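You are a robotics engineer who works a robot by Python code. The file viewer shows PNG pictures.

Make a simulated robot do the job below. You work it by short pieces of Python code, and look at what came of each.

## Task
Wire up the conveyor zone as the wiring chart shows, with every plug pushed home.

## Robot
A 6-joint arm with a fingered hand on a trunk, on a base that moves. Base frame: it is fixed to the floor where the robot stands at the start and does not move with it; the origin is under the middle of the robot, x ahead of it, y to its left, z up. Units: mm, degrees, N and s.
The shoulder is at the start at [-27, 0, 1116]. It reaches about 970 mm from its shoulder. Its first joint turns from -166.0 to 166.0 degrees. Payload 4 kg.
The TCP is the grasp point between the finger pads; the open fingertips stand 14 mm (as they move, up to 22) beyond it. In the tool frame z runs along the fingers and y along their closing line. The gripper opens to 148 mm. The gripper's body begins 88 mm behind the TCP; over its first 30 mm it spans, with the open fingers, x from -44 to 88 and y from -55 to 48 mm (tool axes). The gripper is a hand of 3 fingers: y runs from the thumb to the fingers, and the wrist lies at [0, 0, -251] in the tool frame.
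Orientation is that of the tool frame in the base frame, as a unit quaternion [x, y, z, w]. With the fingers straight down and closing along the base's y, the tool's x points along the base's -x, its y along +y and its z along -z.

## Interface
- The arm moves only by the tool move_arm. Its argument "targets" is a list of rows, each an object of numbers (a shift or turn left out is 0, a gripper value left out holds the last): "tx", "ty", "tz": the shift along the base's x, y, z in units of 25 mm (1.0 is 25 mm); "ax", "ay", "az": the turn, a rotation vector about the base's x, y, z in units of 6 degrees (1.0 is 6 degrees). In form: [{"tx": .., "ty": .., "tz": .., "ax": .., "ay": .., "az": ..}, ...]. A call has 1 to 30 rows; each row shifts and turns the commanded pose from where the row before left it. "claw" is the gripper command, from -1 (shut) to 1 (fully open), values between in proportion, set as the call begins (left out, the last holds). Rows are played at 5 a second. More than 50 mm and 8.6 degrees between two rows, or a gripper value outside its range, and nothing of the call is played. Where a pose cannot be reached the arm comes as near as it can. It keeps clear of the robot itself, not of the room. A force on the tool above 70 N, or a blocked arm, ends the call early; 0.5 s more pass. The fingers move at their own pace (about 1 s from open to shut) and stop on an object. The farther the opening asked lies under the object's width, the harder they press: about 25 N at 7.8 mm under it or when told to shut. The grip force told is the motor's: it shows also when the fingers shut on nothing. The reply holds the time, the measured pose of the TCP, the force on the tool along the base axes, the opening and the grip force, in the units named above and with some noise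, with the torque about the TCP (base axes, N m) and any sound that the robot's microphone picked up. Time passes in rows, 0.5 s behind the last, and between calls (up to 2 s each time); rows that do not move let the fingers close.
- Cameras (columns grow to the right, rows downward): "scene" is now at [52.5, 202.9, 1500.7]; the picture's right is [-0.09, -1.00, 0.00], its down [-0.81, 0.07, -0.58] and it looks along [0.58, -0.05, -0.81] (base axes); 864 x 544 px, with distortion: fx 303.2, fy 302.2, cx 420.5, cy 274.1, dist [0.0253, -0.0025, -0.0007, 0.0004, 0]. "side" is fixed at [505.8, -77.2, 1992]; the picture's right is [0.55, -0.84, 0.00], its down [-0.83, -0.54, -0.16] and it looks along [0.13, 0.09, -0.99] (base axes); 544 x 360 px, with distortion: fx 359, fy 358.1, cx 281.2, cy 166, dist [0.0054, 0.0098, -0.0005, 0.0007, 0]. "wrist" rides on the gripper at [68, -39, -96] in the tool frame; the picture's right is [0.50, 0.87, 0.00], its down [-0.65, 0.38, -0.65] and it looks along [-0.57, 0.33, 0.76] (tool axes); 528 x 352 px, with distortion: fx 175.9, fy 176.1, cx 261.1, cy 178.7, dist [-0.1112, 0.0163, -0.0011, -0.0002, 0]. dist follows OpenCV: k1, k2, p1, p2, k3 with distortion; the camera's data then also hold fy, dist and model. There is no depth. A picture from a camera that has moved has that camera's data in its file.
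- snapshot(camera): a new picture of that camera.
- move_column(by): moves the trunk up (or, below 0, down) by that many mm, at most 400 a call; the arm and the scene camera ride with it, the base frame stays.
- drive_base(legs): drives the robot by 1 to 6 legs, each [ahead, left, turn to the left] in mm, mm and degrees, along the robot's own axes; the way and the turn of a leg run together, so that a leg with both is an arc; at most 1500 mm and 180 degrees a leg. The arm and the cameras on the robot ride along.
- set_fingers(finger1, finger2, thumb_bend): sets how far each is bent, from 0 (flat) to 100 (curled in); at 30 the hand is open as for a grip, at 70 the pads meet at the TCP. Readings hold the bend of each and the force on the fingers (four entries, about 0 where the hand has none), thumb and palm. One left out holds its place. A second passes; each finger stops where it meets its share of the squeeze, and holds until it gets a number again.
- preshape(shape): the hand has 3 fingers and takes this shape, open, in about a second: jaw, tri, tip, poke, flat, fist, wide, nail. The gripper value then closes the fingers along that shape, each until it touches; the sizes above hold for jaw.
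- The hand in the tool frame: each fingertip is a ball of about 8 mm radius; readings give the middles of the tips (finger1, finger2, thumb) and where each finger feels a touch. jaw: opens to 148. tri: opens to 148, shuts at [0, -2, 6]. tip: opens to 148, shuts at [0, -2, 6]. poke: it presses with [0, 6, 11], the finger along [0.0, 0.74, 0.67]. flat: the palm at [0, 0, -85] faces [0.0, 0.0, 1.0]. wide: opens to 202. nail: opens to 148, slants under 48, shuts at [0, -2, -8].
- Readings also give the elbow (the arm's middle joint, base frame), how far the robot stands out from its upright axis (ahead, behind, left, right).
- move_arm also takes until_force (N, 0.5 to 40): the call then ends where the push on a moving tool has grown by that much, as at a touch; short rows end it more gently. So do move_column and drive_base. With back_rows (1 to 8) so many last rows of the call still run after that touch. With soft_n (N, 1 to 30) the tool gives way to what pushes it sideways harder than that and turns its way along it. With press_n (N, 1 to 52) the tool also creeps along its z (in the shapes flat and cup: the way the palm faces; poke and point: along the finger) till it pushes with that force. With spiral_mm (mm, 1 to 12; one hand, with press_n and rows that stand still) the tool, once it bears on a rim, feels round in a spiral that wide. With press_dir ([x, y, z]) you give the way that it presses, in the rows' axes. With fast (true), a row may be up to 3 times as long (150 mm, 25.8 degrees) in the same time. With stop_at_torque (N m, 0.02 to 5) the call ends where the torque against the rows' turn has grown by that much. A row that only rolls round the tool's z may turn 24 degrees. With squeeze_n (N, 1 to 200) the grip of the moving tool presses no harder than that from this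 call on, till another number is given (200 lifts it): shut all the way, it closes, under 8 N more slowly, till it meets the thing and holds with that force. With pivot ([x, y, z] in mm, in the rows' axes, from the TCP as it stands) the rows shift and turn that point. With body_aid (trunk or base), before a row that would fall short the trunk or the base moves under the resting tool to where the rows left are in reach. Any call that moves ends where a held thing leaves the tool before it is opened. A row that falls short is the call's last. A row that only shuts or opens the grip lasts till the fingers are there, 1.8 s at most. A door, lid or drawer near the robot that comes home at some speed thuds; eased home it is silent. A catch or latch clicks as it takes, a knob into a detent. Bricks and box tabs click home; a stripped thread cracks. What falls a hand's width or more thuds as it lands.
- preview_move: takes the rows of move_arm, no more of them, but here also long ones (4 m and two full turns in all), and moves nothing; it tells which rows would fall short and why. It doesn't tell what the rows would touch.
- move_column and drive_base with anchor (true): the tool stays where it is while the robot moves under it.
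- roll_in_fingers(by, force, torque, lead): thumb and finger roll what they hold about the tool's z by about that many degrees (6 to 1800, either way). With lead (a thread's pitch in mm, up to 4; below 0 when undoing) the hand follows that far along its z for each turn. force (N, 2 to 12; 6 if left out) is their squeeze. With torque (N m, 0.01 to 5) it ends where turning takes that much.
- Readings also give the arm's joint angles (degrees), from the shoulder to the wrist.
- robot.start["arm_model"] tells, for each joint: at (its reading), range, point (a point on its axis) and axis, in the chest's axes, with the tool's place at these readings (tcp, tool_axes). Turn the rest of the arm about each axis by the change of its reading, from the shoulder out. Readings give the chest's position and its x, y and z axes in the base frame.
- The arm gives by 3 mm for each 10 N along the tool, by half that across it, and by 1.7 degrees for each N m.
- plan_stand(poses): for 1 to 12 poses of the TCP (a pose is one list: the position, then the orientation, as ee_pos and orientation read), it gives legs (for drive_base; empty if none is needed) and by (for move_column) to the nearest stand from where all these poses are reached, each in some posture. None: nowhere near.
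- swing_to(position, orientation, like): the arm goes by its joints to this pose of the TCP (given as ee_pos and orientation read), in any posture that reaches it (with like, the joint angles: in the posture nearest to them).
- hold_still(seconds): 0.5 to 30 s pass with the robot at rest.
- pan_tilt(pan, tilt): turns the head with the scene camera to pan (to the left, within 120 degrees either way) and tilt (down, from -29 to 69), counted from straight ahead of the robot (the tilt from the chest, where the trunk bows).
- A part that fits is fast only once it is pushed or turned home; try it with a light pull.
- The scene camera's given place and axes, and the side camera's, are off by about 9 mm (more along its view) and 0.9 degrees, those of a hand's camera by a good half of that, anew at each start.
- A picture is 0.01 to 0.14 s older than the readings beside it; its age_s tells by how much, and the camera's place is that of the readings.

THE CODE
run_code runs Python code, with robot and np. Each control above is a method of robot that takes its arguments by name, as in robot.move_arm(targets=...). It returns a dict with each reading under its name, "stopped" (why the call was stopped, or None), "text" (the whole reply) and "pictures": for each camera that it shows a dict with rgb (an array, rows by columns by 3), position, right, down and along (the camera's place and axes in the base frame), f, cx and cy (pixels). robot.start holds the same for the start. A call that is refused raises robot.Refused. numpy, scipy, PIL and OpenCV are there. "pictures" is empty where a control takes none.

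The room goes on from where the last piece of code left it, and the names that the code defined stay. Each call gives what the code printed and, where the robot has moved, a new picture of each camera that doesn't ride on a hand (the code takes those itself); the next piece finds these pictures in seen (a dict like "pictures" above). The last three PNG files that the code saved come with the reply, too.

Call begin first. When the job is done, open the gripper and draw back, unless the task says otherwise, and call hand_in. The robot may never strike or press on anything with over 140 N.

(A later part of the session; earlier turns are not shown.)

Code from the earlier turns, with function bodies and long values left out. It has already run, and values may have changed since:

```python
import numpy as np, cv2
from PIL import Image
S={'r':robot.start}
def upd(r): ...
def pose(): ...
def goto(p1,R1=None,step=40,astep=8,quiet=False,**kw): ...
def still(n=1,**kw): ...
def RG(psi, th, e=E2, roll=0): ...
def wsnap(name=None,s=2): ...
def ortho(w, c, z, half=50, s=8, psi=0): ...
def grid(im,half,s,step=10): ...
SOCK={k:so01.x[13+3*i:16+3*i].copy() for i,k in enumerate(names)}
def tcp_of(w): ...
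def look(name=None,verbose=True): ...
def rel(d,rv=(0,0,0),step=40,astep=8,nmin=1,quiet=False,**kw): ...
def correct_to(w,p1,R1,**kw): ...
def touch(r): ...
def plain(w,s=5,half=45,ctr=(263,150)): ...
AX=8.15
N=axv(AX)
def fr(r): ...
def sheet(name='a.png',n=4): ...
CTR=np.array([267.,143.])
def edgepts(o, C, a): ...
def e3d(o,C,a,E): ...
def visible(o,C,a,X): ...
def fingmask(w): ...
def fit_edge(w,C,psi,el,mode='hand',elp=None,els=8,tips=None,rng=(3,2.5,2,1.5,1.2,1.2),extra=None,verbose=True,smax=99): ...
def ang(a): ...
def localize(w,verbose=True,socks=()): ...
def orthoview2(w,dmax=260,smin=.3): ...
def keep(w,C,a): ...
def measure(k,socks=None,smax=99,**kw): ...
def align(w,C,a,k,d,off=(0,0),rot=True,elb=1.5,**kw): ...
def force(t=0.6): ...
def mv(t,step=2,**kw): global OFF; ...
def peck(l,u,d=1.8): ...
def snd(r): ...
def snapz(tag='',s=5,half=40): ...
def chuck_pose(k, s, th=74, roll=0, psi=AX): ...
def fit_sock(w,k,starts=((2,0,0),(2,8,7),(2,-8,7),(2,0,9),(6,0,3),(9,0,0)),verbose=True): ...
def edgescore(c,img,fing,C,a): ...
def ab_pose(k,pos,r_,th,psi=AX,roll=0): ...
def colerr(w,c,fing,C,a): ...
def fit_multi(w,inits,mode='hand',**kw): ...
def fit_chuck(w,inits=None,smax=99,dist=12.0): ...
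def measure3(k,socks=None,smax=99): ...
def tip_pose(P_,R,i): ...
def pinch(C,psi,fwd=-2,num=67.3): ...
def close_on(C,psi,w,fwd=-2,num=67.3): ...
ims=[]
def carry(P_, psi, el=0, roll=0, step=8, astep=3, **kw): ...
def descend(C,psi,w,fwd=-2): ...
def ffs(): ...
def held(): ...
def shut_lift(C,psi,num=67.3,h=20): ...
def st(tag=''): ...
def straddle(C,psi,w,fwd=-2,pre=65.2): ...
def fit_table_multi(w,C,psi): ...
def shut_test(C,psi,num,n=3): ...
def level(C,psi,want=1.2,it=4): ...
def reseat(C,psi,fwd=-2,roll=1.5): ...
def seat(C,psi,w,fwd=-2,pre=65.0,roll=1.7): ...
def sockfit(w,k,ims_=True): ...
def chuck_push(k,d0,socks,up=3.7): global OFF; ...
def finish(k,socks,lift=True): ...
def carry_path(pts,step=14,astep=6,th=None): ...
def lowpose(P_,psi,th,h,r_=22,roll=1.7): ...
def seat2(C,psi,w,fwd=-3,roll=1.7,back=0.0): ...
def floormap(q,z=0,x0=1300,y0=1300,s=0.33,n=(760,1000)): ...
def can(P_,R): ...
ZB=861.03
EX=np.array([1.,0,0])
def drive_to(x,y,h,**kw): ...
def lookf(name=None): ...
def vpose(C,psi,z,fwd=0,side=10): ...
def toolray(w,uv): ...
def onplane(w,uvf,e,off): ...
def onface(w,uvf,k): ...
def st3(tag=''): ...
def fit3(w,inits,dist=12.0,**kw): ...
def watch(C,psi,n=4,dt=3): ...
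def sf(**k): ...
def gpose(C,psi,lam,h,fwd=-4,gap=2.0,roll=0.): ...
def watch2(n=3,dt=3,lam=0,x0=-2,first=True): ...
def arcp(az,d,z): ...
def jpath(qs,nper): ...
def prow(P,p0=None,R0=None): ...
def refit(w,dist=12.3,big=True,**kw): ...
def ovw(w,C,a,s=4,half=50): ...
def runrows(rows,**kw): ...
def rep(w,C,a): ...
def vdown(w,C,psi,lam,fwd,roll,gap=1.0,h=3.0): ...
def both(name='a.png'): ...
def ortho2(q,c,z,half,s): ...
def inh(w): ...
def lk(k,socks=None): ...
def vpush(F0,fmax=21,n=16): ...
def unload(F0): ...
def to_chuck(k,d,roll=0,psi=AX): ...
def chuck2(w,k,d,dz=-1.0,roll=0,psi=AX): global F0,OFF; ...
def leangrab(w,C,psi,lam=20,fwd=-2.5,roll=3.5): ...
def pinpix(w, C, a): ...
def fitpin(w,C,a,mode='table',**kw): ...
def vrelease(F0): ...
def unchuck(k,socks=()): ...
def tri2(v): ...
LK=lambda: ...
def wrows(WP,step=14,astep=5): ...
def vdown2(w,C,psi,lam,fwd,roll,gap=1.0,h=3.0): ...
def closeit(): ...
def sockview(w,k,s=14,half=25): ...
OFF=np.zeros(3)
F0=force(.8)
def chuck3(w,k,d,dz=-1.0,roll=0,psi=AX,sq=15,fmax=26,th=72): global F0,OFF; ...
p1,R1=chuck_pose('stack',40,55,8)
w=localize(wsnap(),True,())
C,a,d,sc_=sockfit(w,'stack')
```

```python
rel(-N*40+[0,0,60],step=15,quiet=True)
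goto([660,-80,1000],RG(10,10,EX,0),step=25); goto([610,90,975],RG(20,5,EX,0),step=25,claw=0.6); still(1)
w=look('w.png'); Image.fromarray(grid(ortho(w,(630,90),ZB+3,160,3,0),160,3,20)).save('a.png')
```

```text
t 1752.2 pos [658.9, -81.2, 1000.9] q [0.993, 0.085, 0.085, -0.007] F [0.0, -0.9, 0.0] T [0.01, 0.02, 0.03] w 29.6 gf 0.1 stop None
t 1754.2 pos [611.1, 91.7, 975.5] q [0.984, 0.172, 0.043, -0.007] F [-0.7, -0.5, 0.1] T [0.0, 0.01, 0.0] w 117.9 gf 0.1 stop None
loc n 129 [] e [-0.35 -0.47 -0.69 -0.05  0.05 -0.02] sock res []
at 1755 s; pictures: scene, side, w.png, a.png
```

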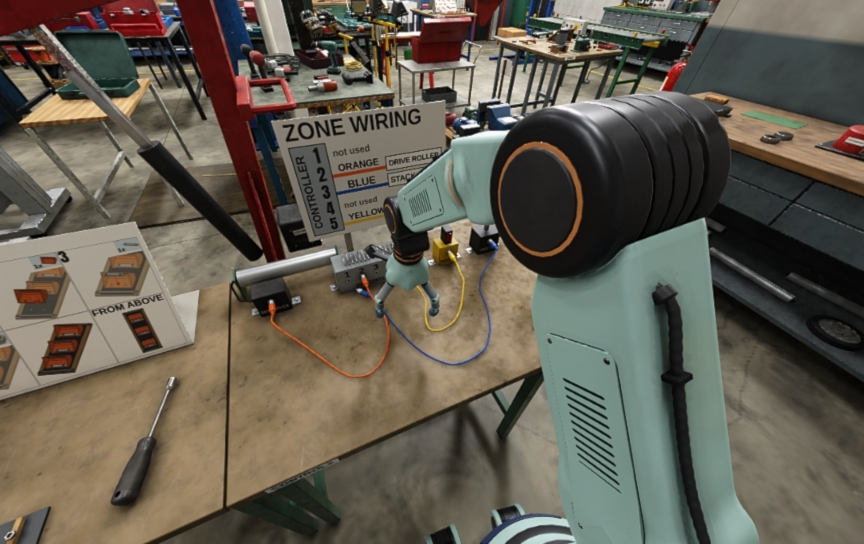

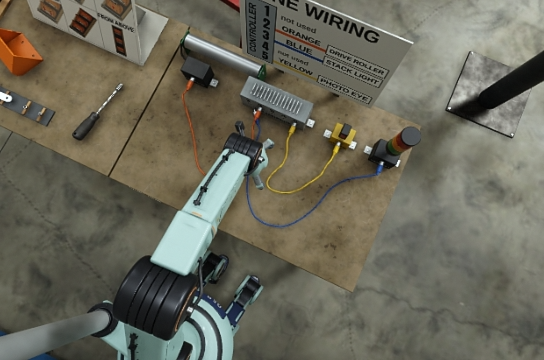

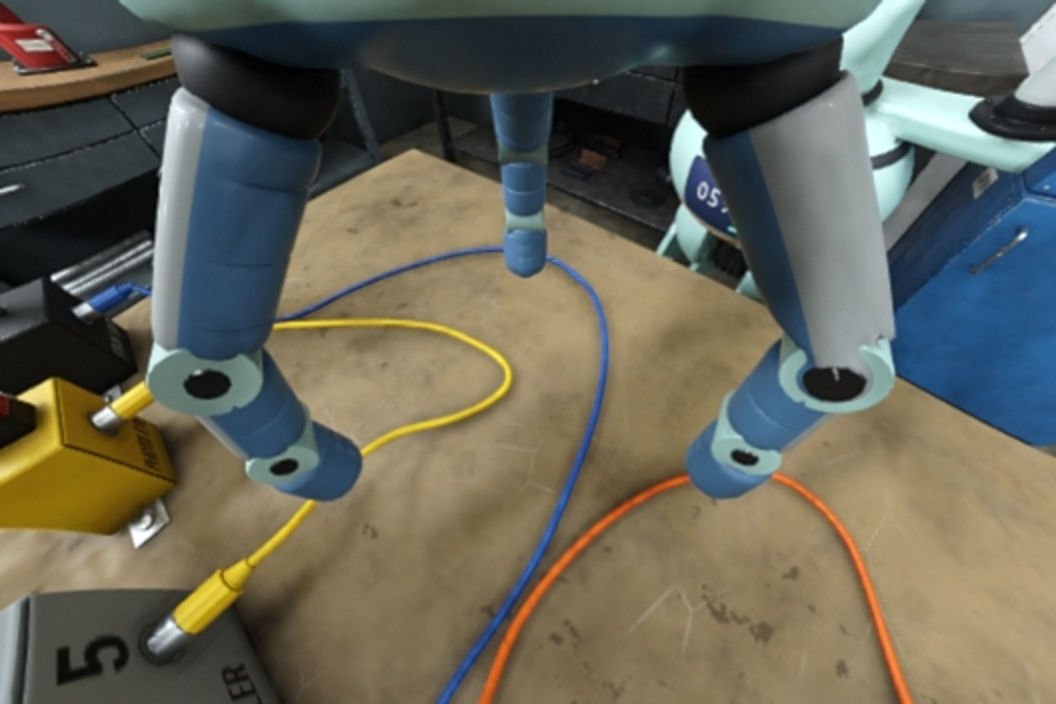

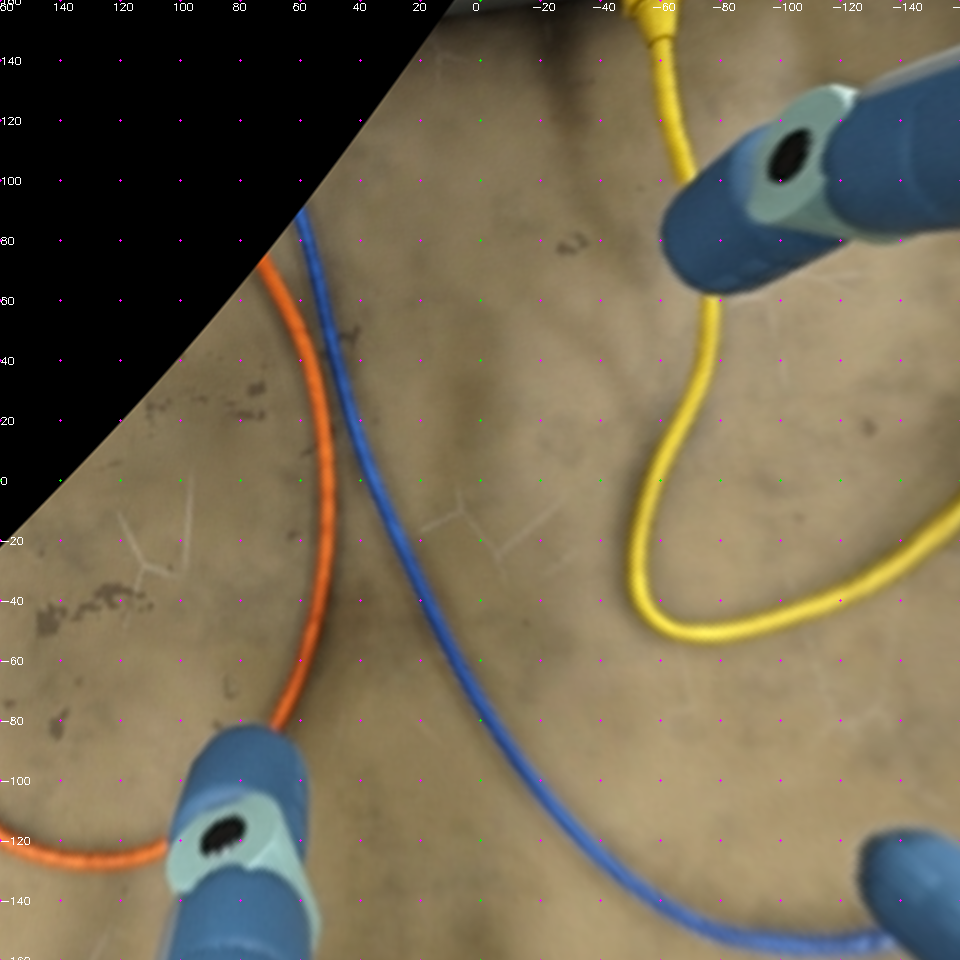

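```python
sf(finger1=72,finger2=72,thumb_bend=57); sf(finger1=72,finger2=72,thumb_bend=57)
R1=RG(20,0,EX,-12); T=np.array(S['r']['fingertips']); th=R1.apply([0,-33.6,6])
w=look(); correct_to(w,np.array([570,119,ZB+30])-th,R1,step=15,quiet=True); still(1)
w=look(); correct_to(w,np.array([570,119,ZB+13])-th,R1,step=6,quiet=True); still(1)
F0=np.array(upd(robot.hold_still(seconds=.6))['mean force'])
for i in range(9):
    rel([0,0,-.7],quiet=True); r=upd(robot.hold_still(seconds=.5)); F=np.array(r['mean force'])-F0; print(r['ee_pos'],F.round(2),ffs())
    if F[2]>1.0 or ffs().max()>.6: break
w=look('w.png'); st3(); print(touch(S['r']))
```

```text
{'finger1': 72, 'finger2': 72, 'thumb_bend': 57} [60.0, 60.0, 56.0] [[21.4, 13.3, 7.6], [-22.0, 12.7, 8.8], [0.1, -34.0, 6.0]] [0.1 0.1 0. ]
{'finger1': 72, 'finger2': 72, 'thumb_bend': 57} [71.0, 71.0, 56.0] [[6.2, 3.0, 4.9], [-5.4, 3.0, 5.3], [0.1, -34.0, 6.0]] [0.1 0.1 0.1]
loc n 134 [] e [-0.31 -0.51 -0.67 -0.04  0.06 -0.03] sock res []
loc n 74 [] e [-1.24 -1.47 -0.46 -0.01  0.03 -0.07] sock res []
[580.7, 90.0, 886.8] [ 0.44 -0.25 -0.29] [0.1 0.1 0. ]
[579.7, 89.0, 885.2] [-0.14 -0.45 -0.14] [0. 0. 0.]
[579.7, 89.0, 885.3] [ 0.47 -0.08 -0.15] [0. 0. 0.]
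[579.3, 90.5, 884.2] [ 0.63 -0.34 -0.02] [0.1 0.  0. ]
[579.8, 89.7, 883.6] [ 0.15  0.26 -0.02] [0.1 0.1 0. ]
[579.8, 89.7, 883.6] [ 0.1  -0.3  -0.39] [0.1 0.  0.1]
[580.3, 91.2, 882.1] [0.03 0.02 0.02] [0.1 0.1 0. ]
[579.8, 88.7, 882.2] [0.15 0.25 1.2 ] [0.  0.  0.7]
loc n 45 [] e [-2.45  0.53 -0.58  0.07  0.01  0.01] sock res []
 1769.7 F [-0.8, 0.2, 0.3] ff [0.1 0.  0.8] bend [71.0, 71.0, 56.0] tips [[6.2, 3.0, 4.9], [-5.4, 3.0, 5.3], [0.0, -31.8, 6.4]] z [16.9 16.5  8.2] None
['touch: [-, -, [1.5, -36.5, 14.3]]']
at 1770 s; pictures: scene, side, w.png
```

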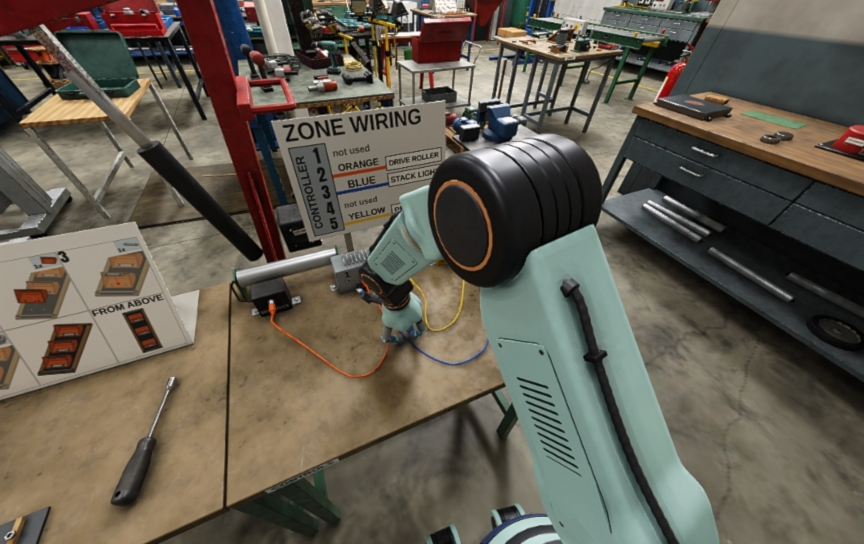

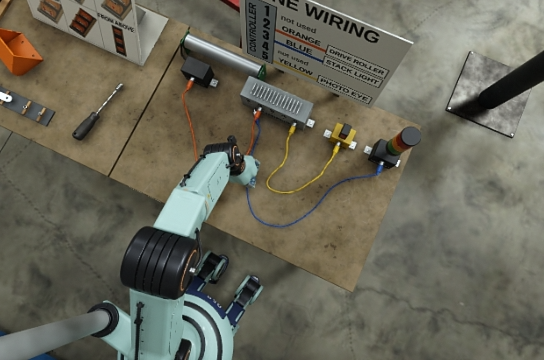

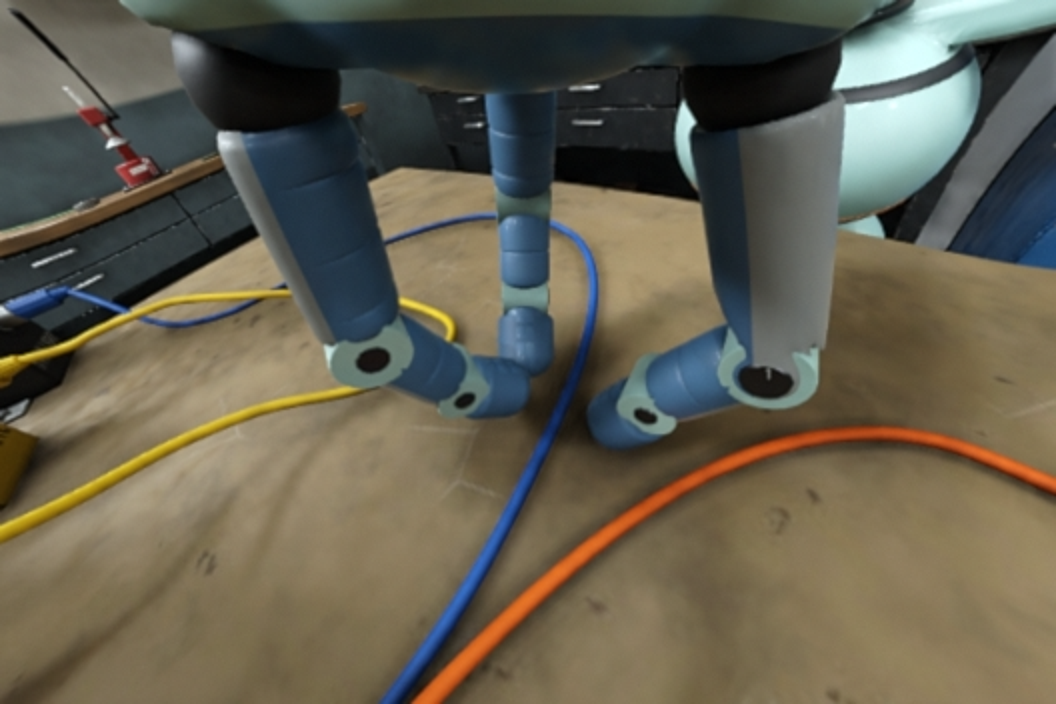

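```python
rel([0,0,.9],quiet=True)
for d in ([20,-26,0],[55,-16,0],[30,-8,0]):
    r=rel(d,step=4,quiet=True,until_force=4); print(r['ee_pos'],r['contact_force'],ffs(),r['stopped'])
    if r['stopped']: break
w=look('w.png'); Image.fromarray(grid(ortho(w,(690,100),ZB+5,100,4,0),100,4,20)).save('a.png')
```

```text
[599.8, 63.2, 882.4] [-0.2, 0.6, 0.0] [0.  0.1 0. ] None
[655.4, 47.6, 882.5] [0.7, 0.0, 0.2] [0. 0. 0.] None
[685.4, 39.2, 883.3] [-0.5, -0.7, 1.0] [0. 0. 0.] None
loc n 31 [] e [-0.56 -0.84 -0.56  0.04 -0.03  0.02] sock res []
at 1779 s; pictures: scene, side, w.png, a.png
```

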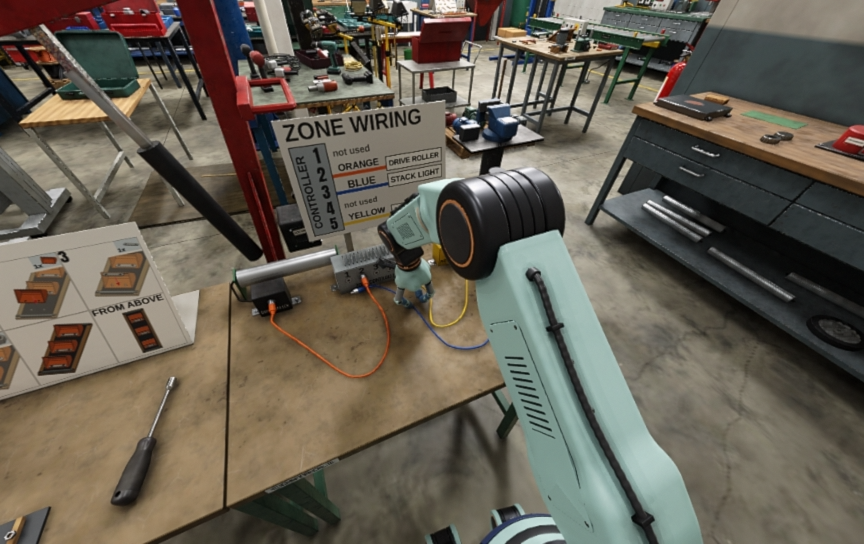

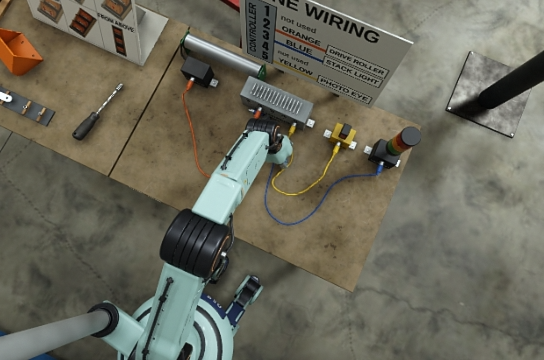

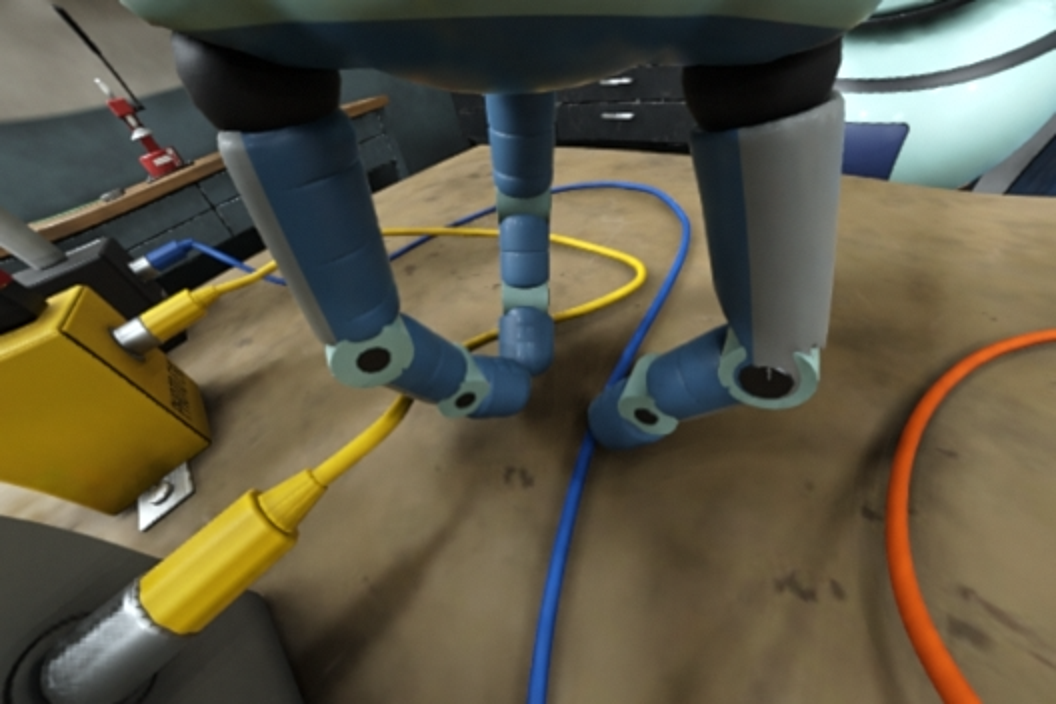

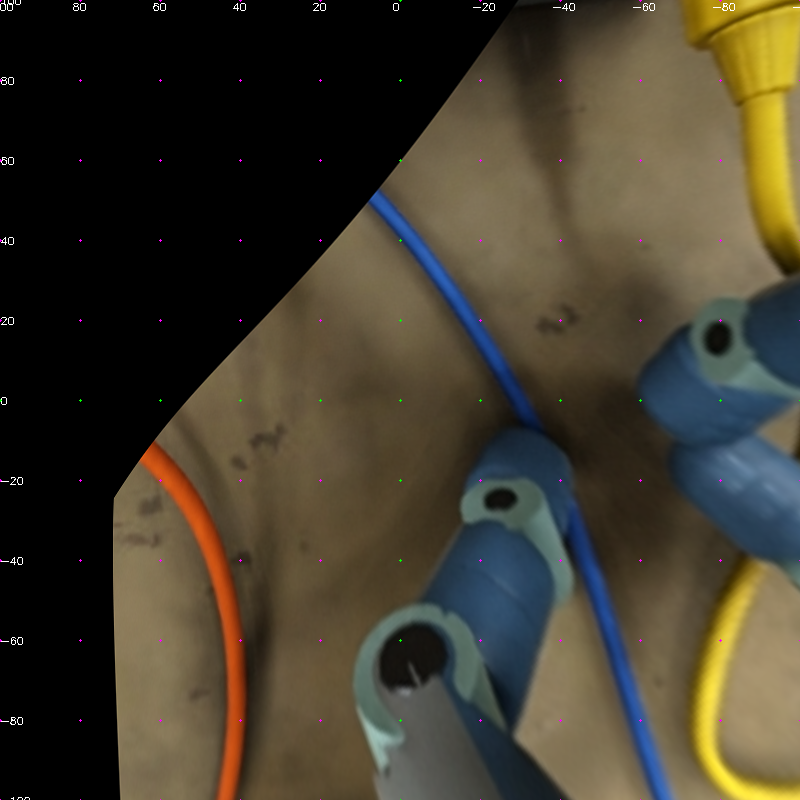

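```python
rel([0,0,30],step=8,quiet=True); goto([705,85,965],RG(10,5,EX,0),step=15,quiet=True); still(1)
w=look('w.png'); Image.fromarray(grid(ortho(w,(690,110),ZB+4,110,4,0),110,4,20)).save('a.png')
```

```text
loc n 64 [] e [-0.35  0.21  0.68  0.04  0.02 -0.03] sock res []
at 1782 s; pictures: scene, side, w.png, a.png
```

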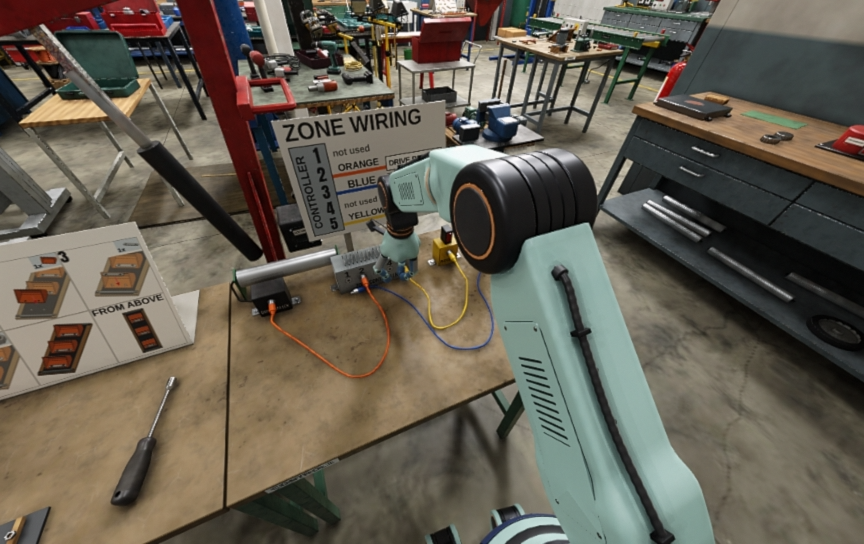

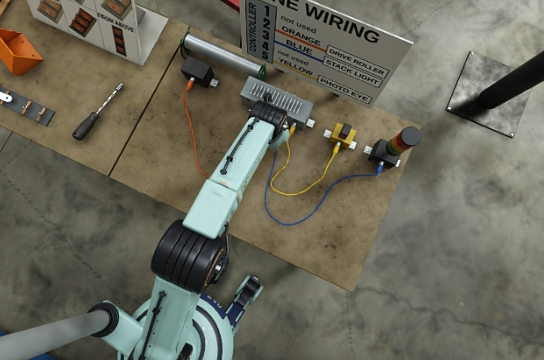

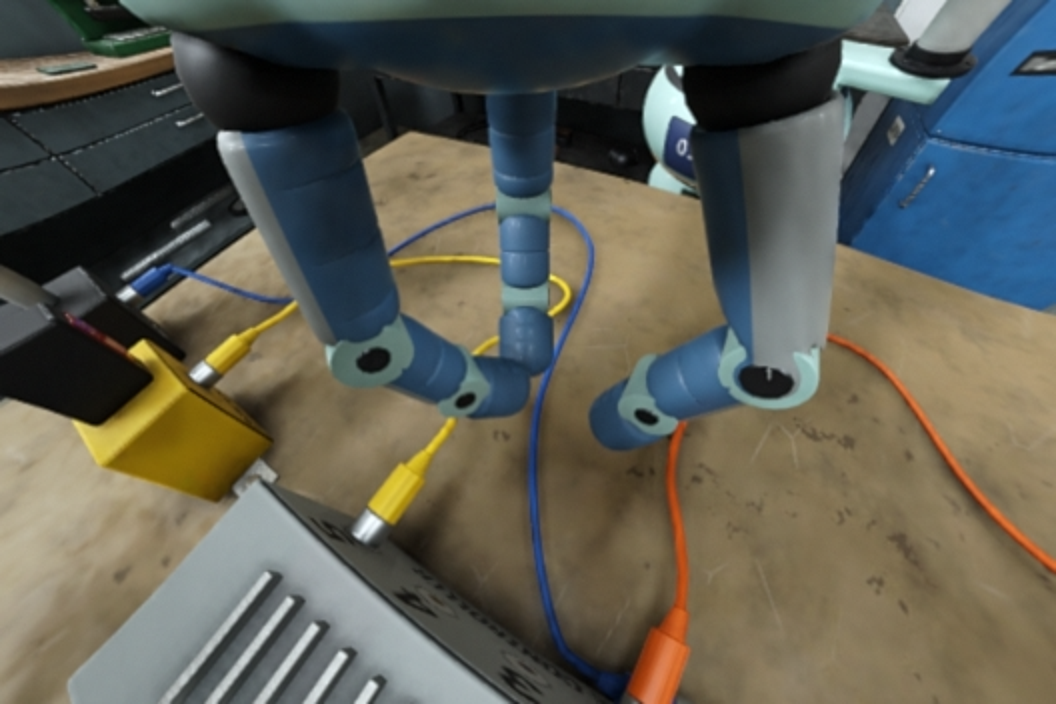

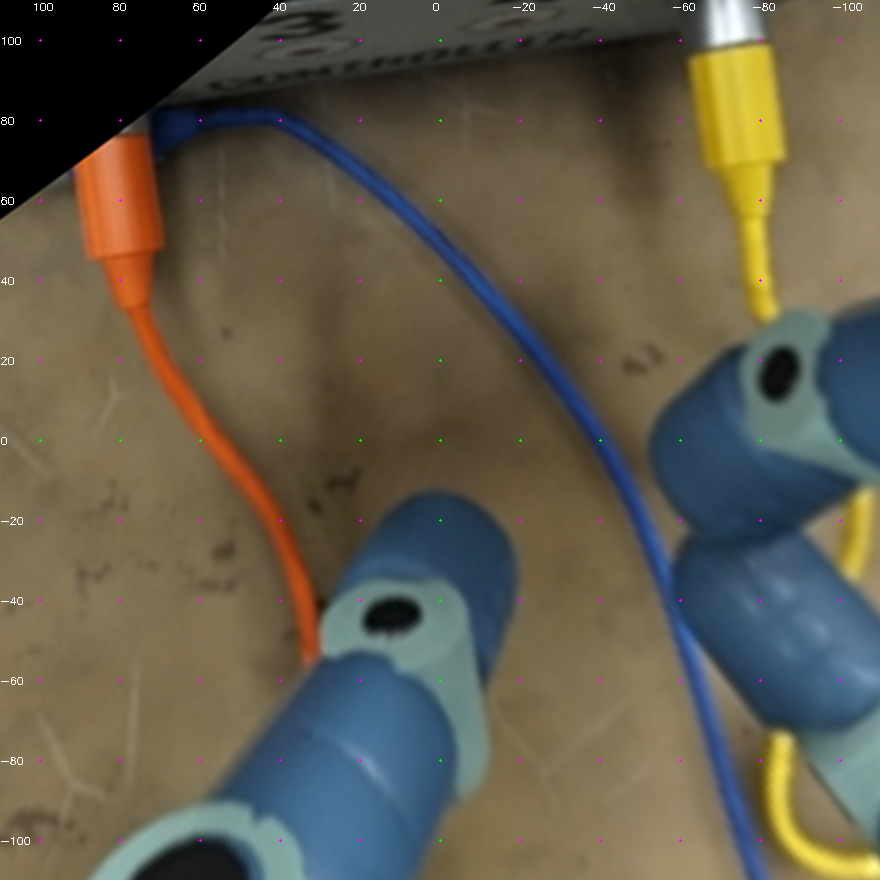

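```python
R1=RG(38,15,EX,8.6); f2=R1.apply([-6.3,3.0,4.9])
correct_to(w,np.array([705,82,ZB+32])-f2,R1,step=12,quiet=True); still(1)
w=look(); ims.clear(); p,R=tcp_of(w)
im=grid(ortho(w,(705,82),ZB+2.2,40,8,0),40,8,10); ims.append(im); sheet('a.png',1); print(p+R.apply([-6.3,3.0,4.9]))
```

```text
loc n 115 [] e [-1.15  0.27  0.07  0.04 -0.02 -0.07] sock res []
[704.11  83.24 893.62]
at 1785 s; pictures: scene, side, a.png
```

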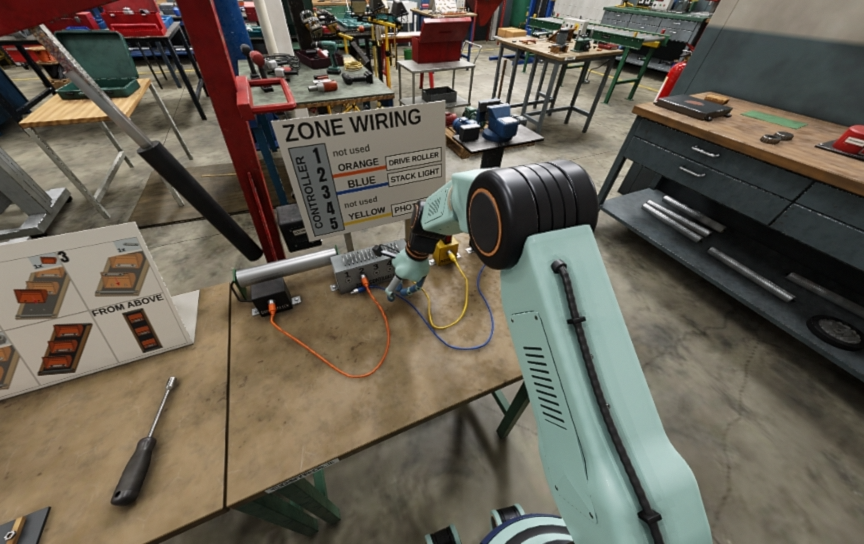

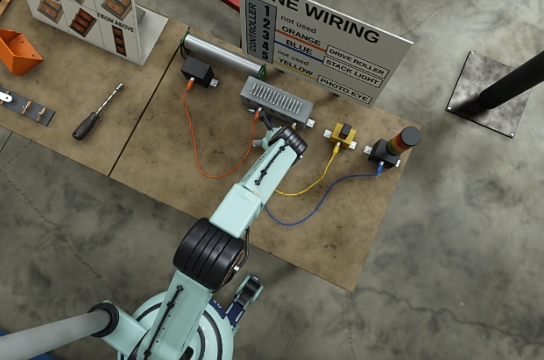

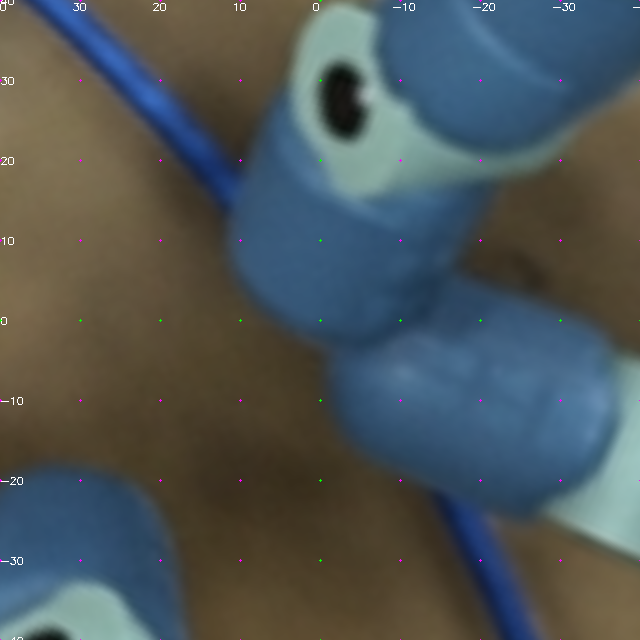

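```python
correct_to(w,np.array([705,78.8,ZB+16])-f2,R1,step=6,quiet=True); still(1)
F0=np.array(upd(robot.hold_still(seconds=.6))['mean force'])
for i in range(10):
    rel([0,0,-.7],quiet=True); r=upd(robot.hold_still(seconds=.5)); F=np.array(r['mean force'])-F0; p,R=pose(); print(r['ee_pos'],round((p+R.apply([-6.3,3,4.9]))[2]-ZB,1),F.round(2),ffs())
    if F[2]>2.3: break
print(touch(S['r']))
r=rel([-35,-12,0],step=3,quiet=True); r=upd(robot.hold_still(seconds=.5)); print((np.array(r['mean force'])-F0).round(1),ffs(),touch(r))
w=look('w.png'); q,s_=both()
```

```text
[706.5, 82.5, 881.9] 14.1 [ 0.48  0.46 -0.54] [0.  0.1 0. ]
[705.8, 82.1, 881.2] 13.4 [ 0.21  0.27 -0.29] [0.  0.1 0.1]
[705.8, 82.1, 881.2] 13.4 [ 0.56  0.04 -0.23] [0.  0.1 0.1]
[708.6, 80.7, 881.0] 13.2 [ 0.35 -0.16 -0.12] [0.1 0.  0.2]
[706.4, 83.1, 880.8] 13.0 [0.34 0.23 0.44] [0. 0. 0.]
[706.4, 83.1, 880.8] 13.0 [-0.24 -0.01  0.35] [0.1 0.  0. ]
[707.1, 83.3, 879.5] 11.7 [0.31 0.46 0.36] [0. 0. 0.]
[707.2, 83.0, 878.8] 11.0 [0.09 0.1  1.02] [0.  0.  0.1]
[707.1, 82.7, 878.4] 10.6 [ 0.45 -0.03  1.7 ] [0.1 0.  0.1]
[707.5, 82.2, 876.8] 9.0 [-0.18 -0.42  2.65] [0.  0.  0.1]
[]
[0.7 0.4 2.1] [0. 0. 0.] []
loc n 69 [] e [-1.82 -0.37 -0.08  0.03  0.1  -0.  ] sock res []
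at 1800 s; pictures: scene, side, w.png, a.png
```

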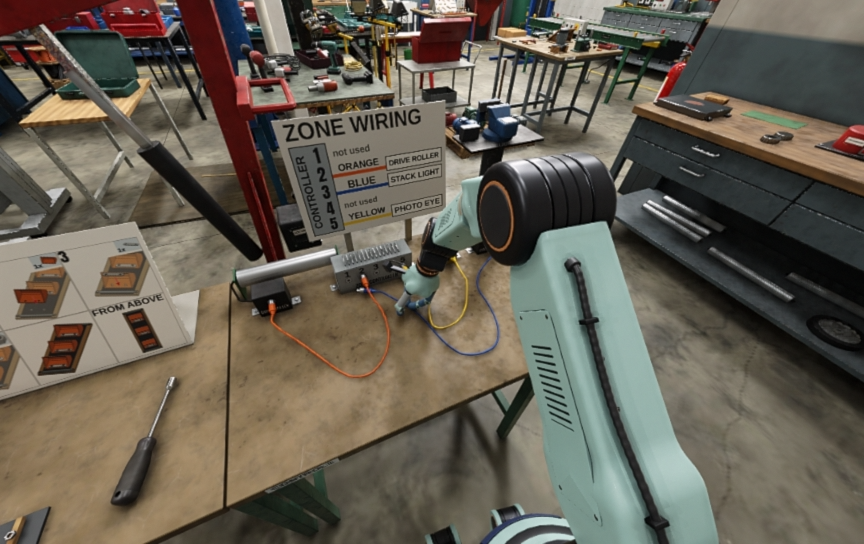

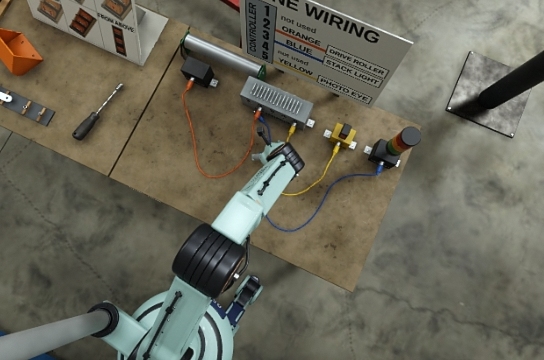

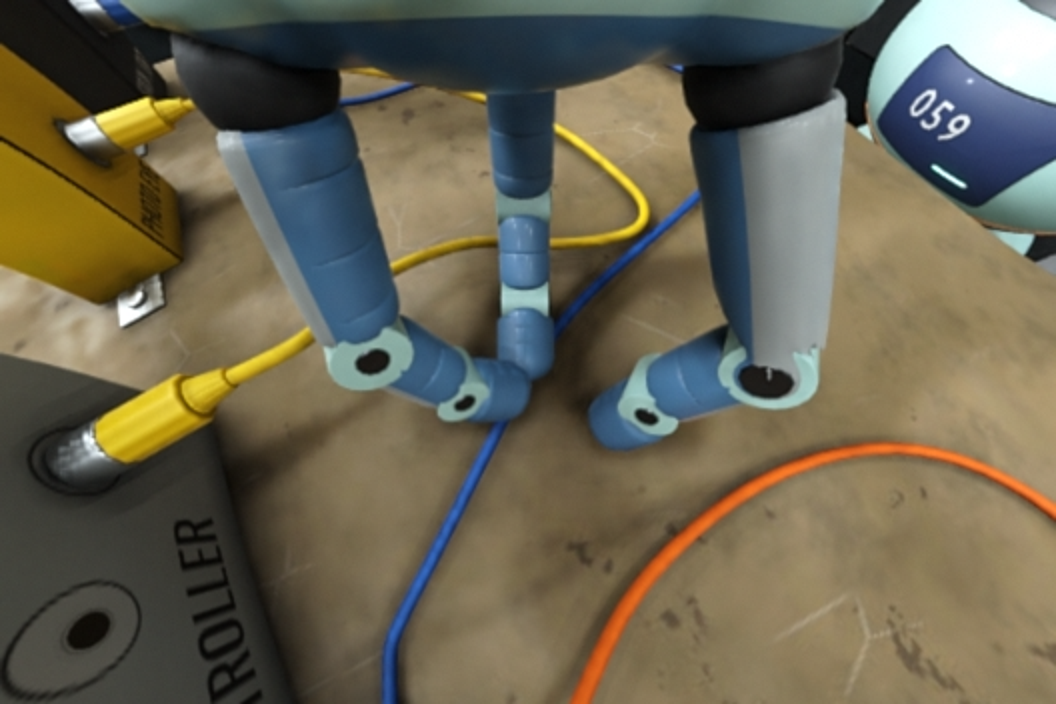

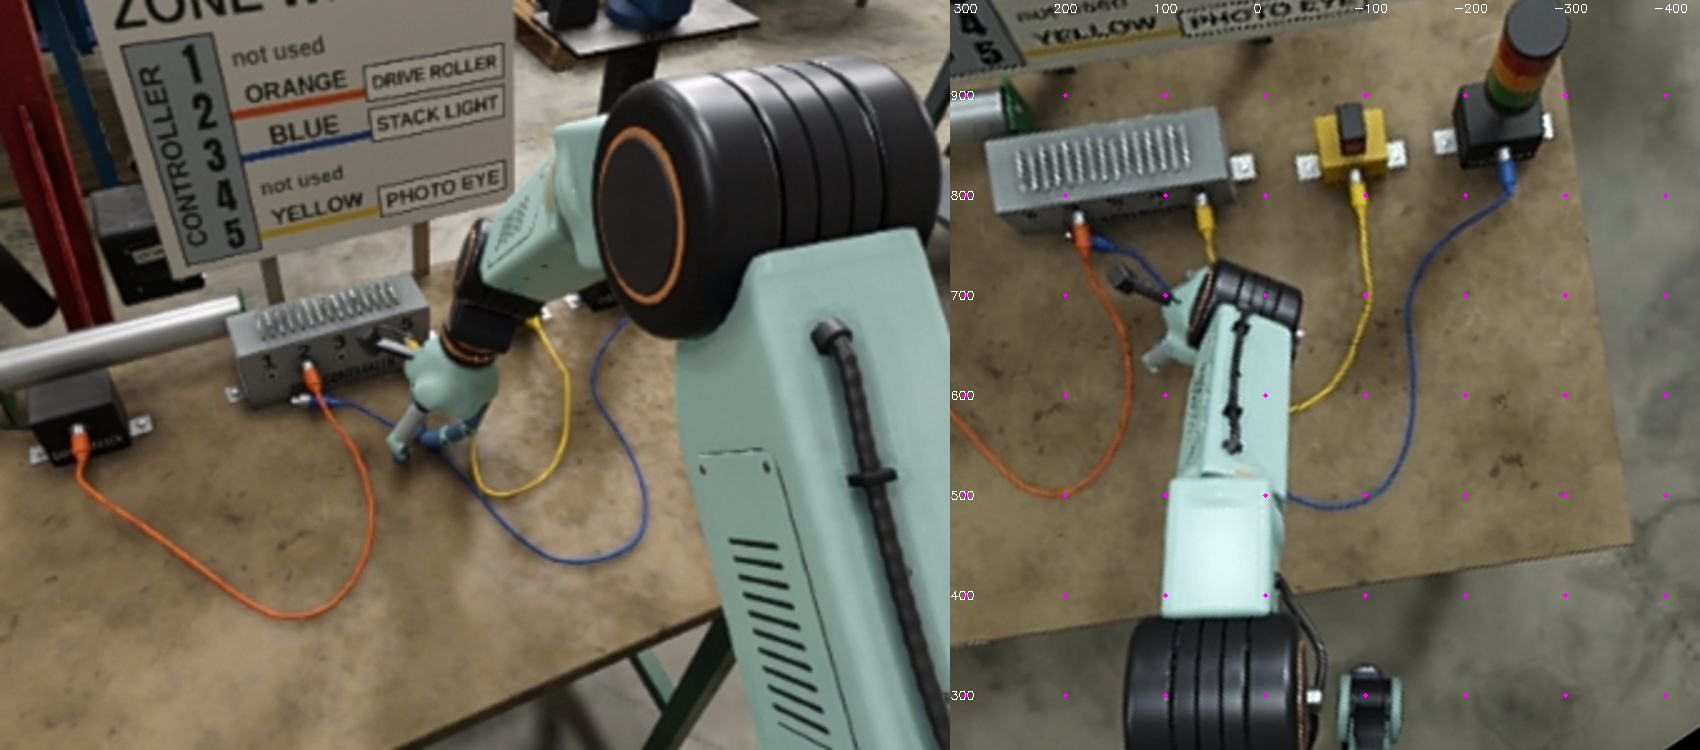

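```python
r=rel([-70,-6,0],step=3,quiet=True); r=upd(robot.hold_still(seconds=.5)); print((np.array(r['mean force'])-F0).round(1),ffs(),touch(r))
w=look('w.png'); q,s_=both()
```

```text
[0.6 0.3 2.3] [0. 0. 0.] []
loc n 60 [] e [-0.39 -0.9  -0.38  0.01  0.08  0.05] sock res []
at 1806 s; pictures: scene, side, w.png, a.png
```

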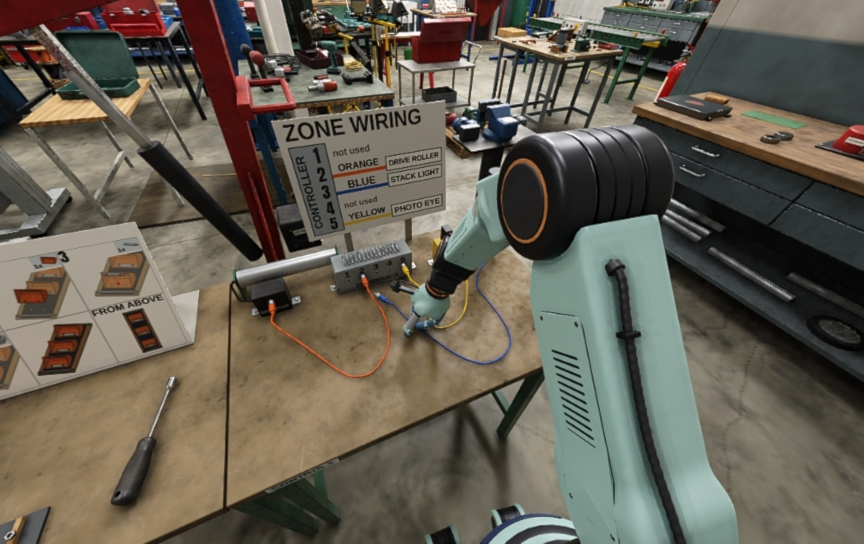

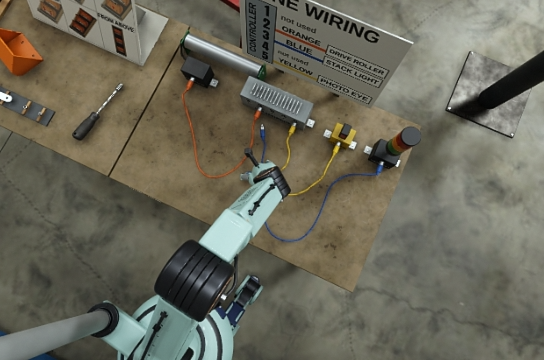

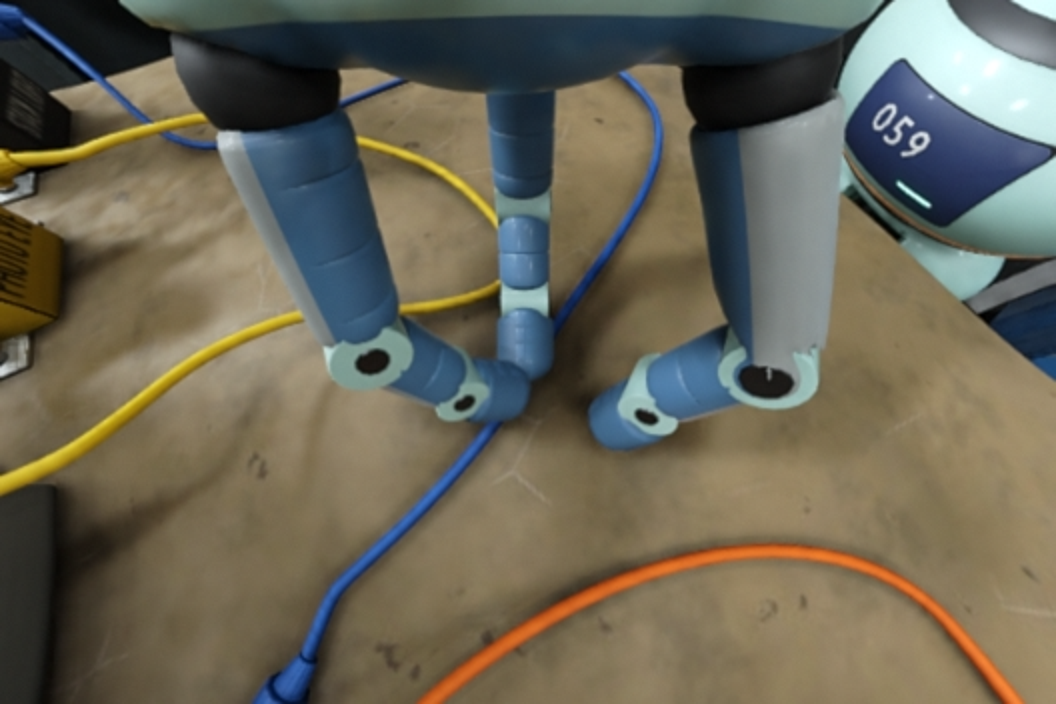

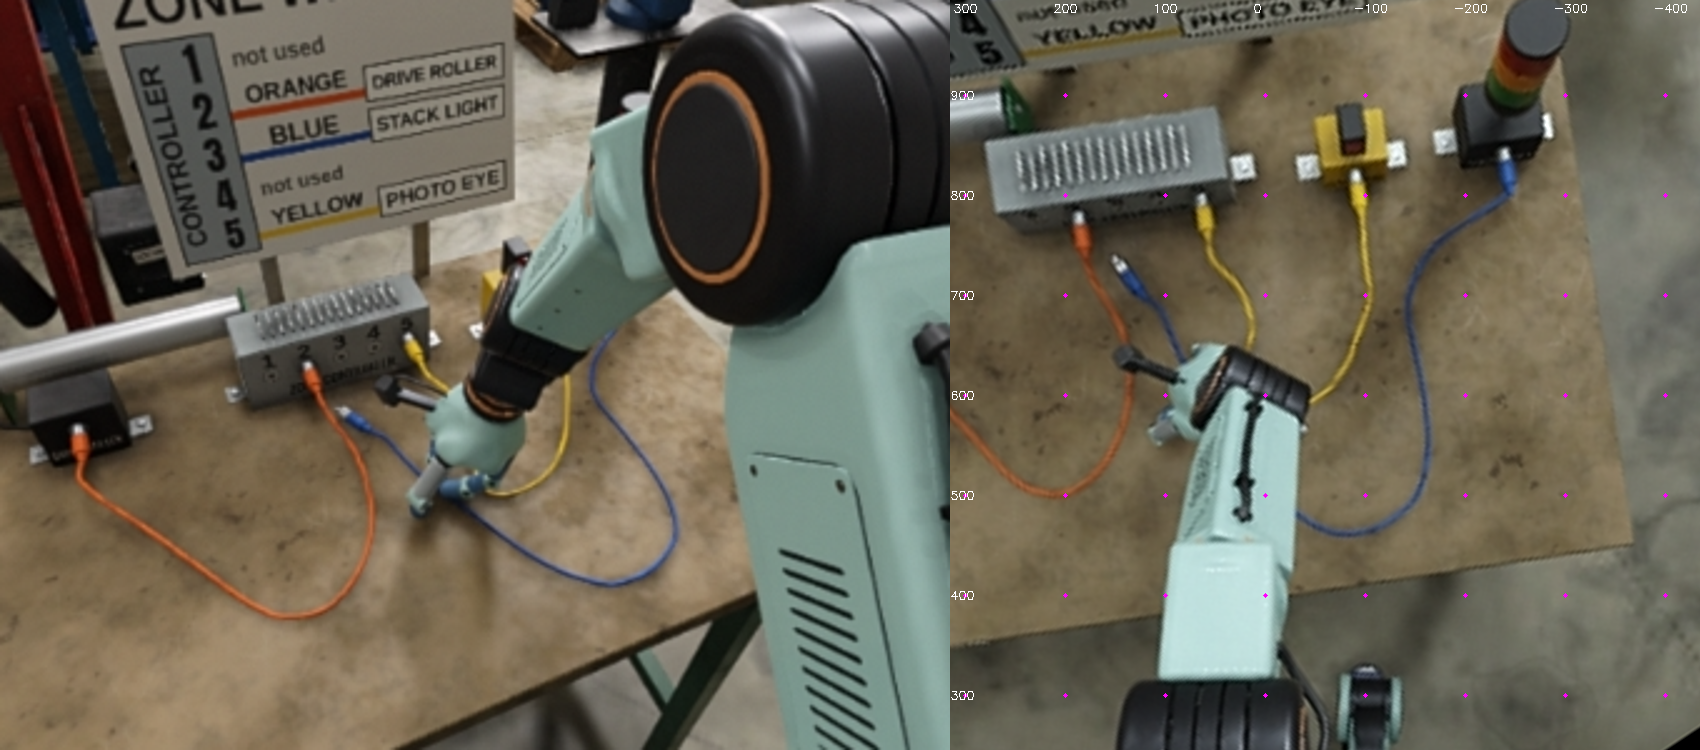

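```python
r=rel([-22,-8,0],step=3,quiet=True); r=rel([-22,-32,0],step=3,quiet=True); r=upd(robot.hold_still(seconds=.5)); print((np.array(r['mean force'])-F0).round(1))
q,s_=both('b.png')
rel([0,0,25],step=5,quiet=True); goto([655,85,ZB+75],RG(28,15,EX,3),step=15,quiet=True); still(2)
w=look('w.png'); Image.fromarray(grid(ortho(w,(665,100),ZB+7,90,4,0),90,4,10)).save('a.png')
```

```text
[0.5 0.8 1.1]
loc n 140 [] e [ 0.02 -0.72 -0.27  0.02  0.   -0.03] sock res []
at 1816 s; pictures: scene, side, b.png, w.png, a.png
```

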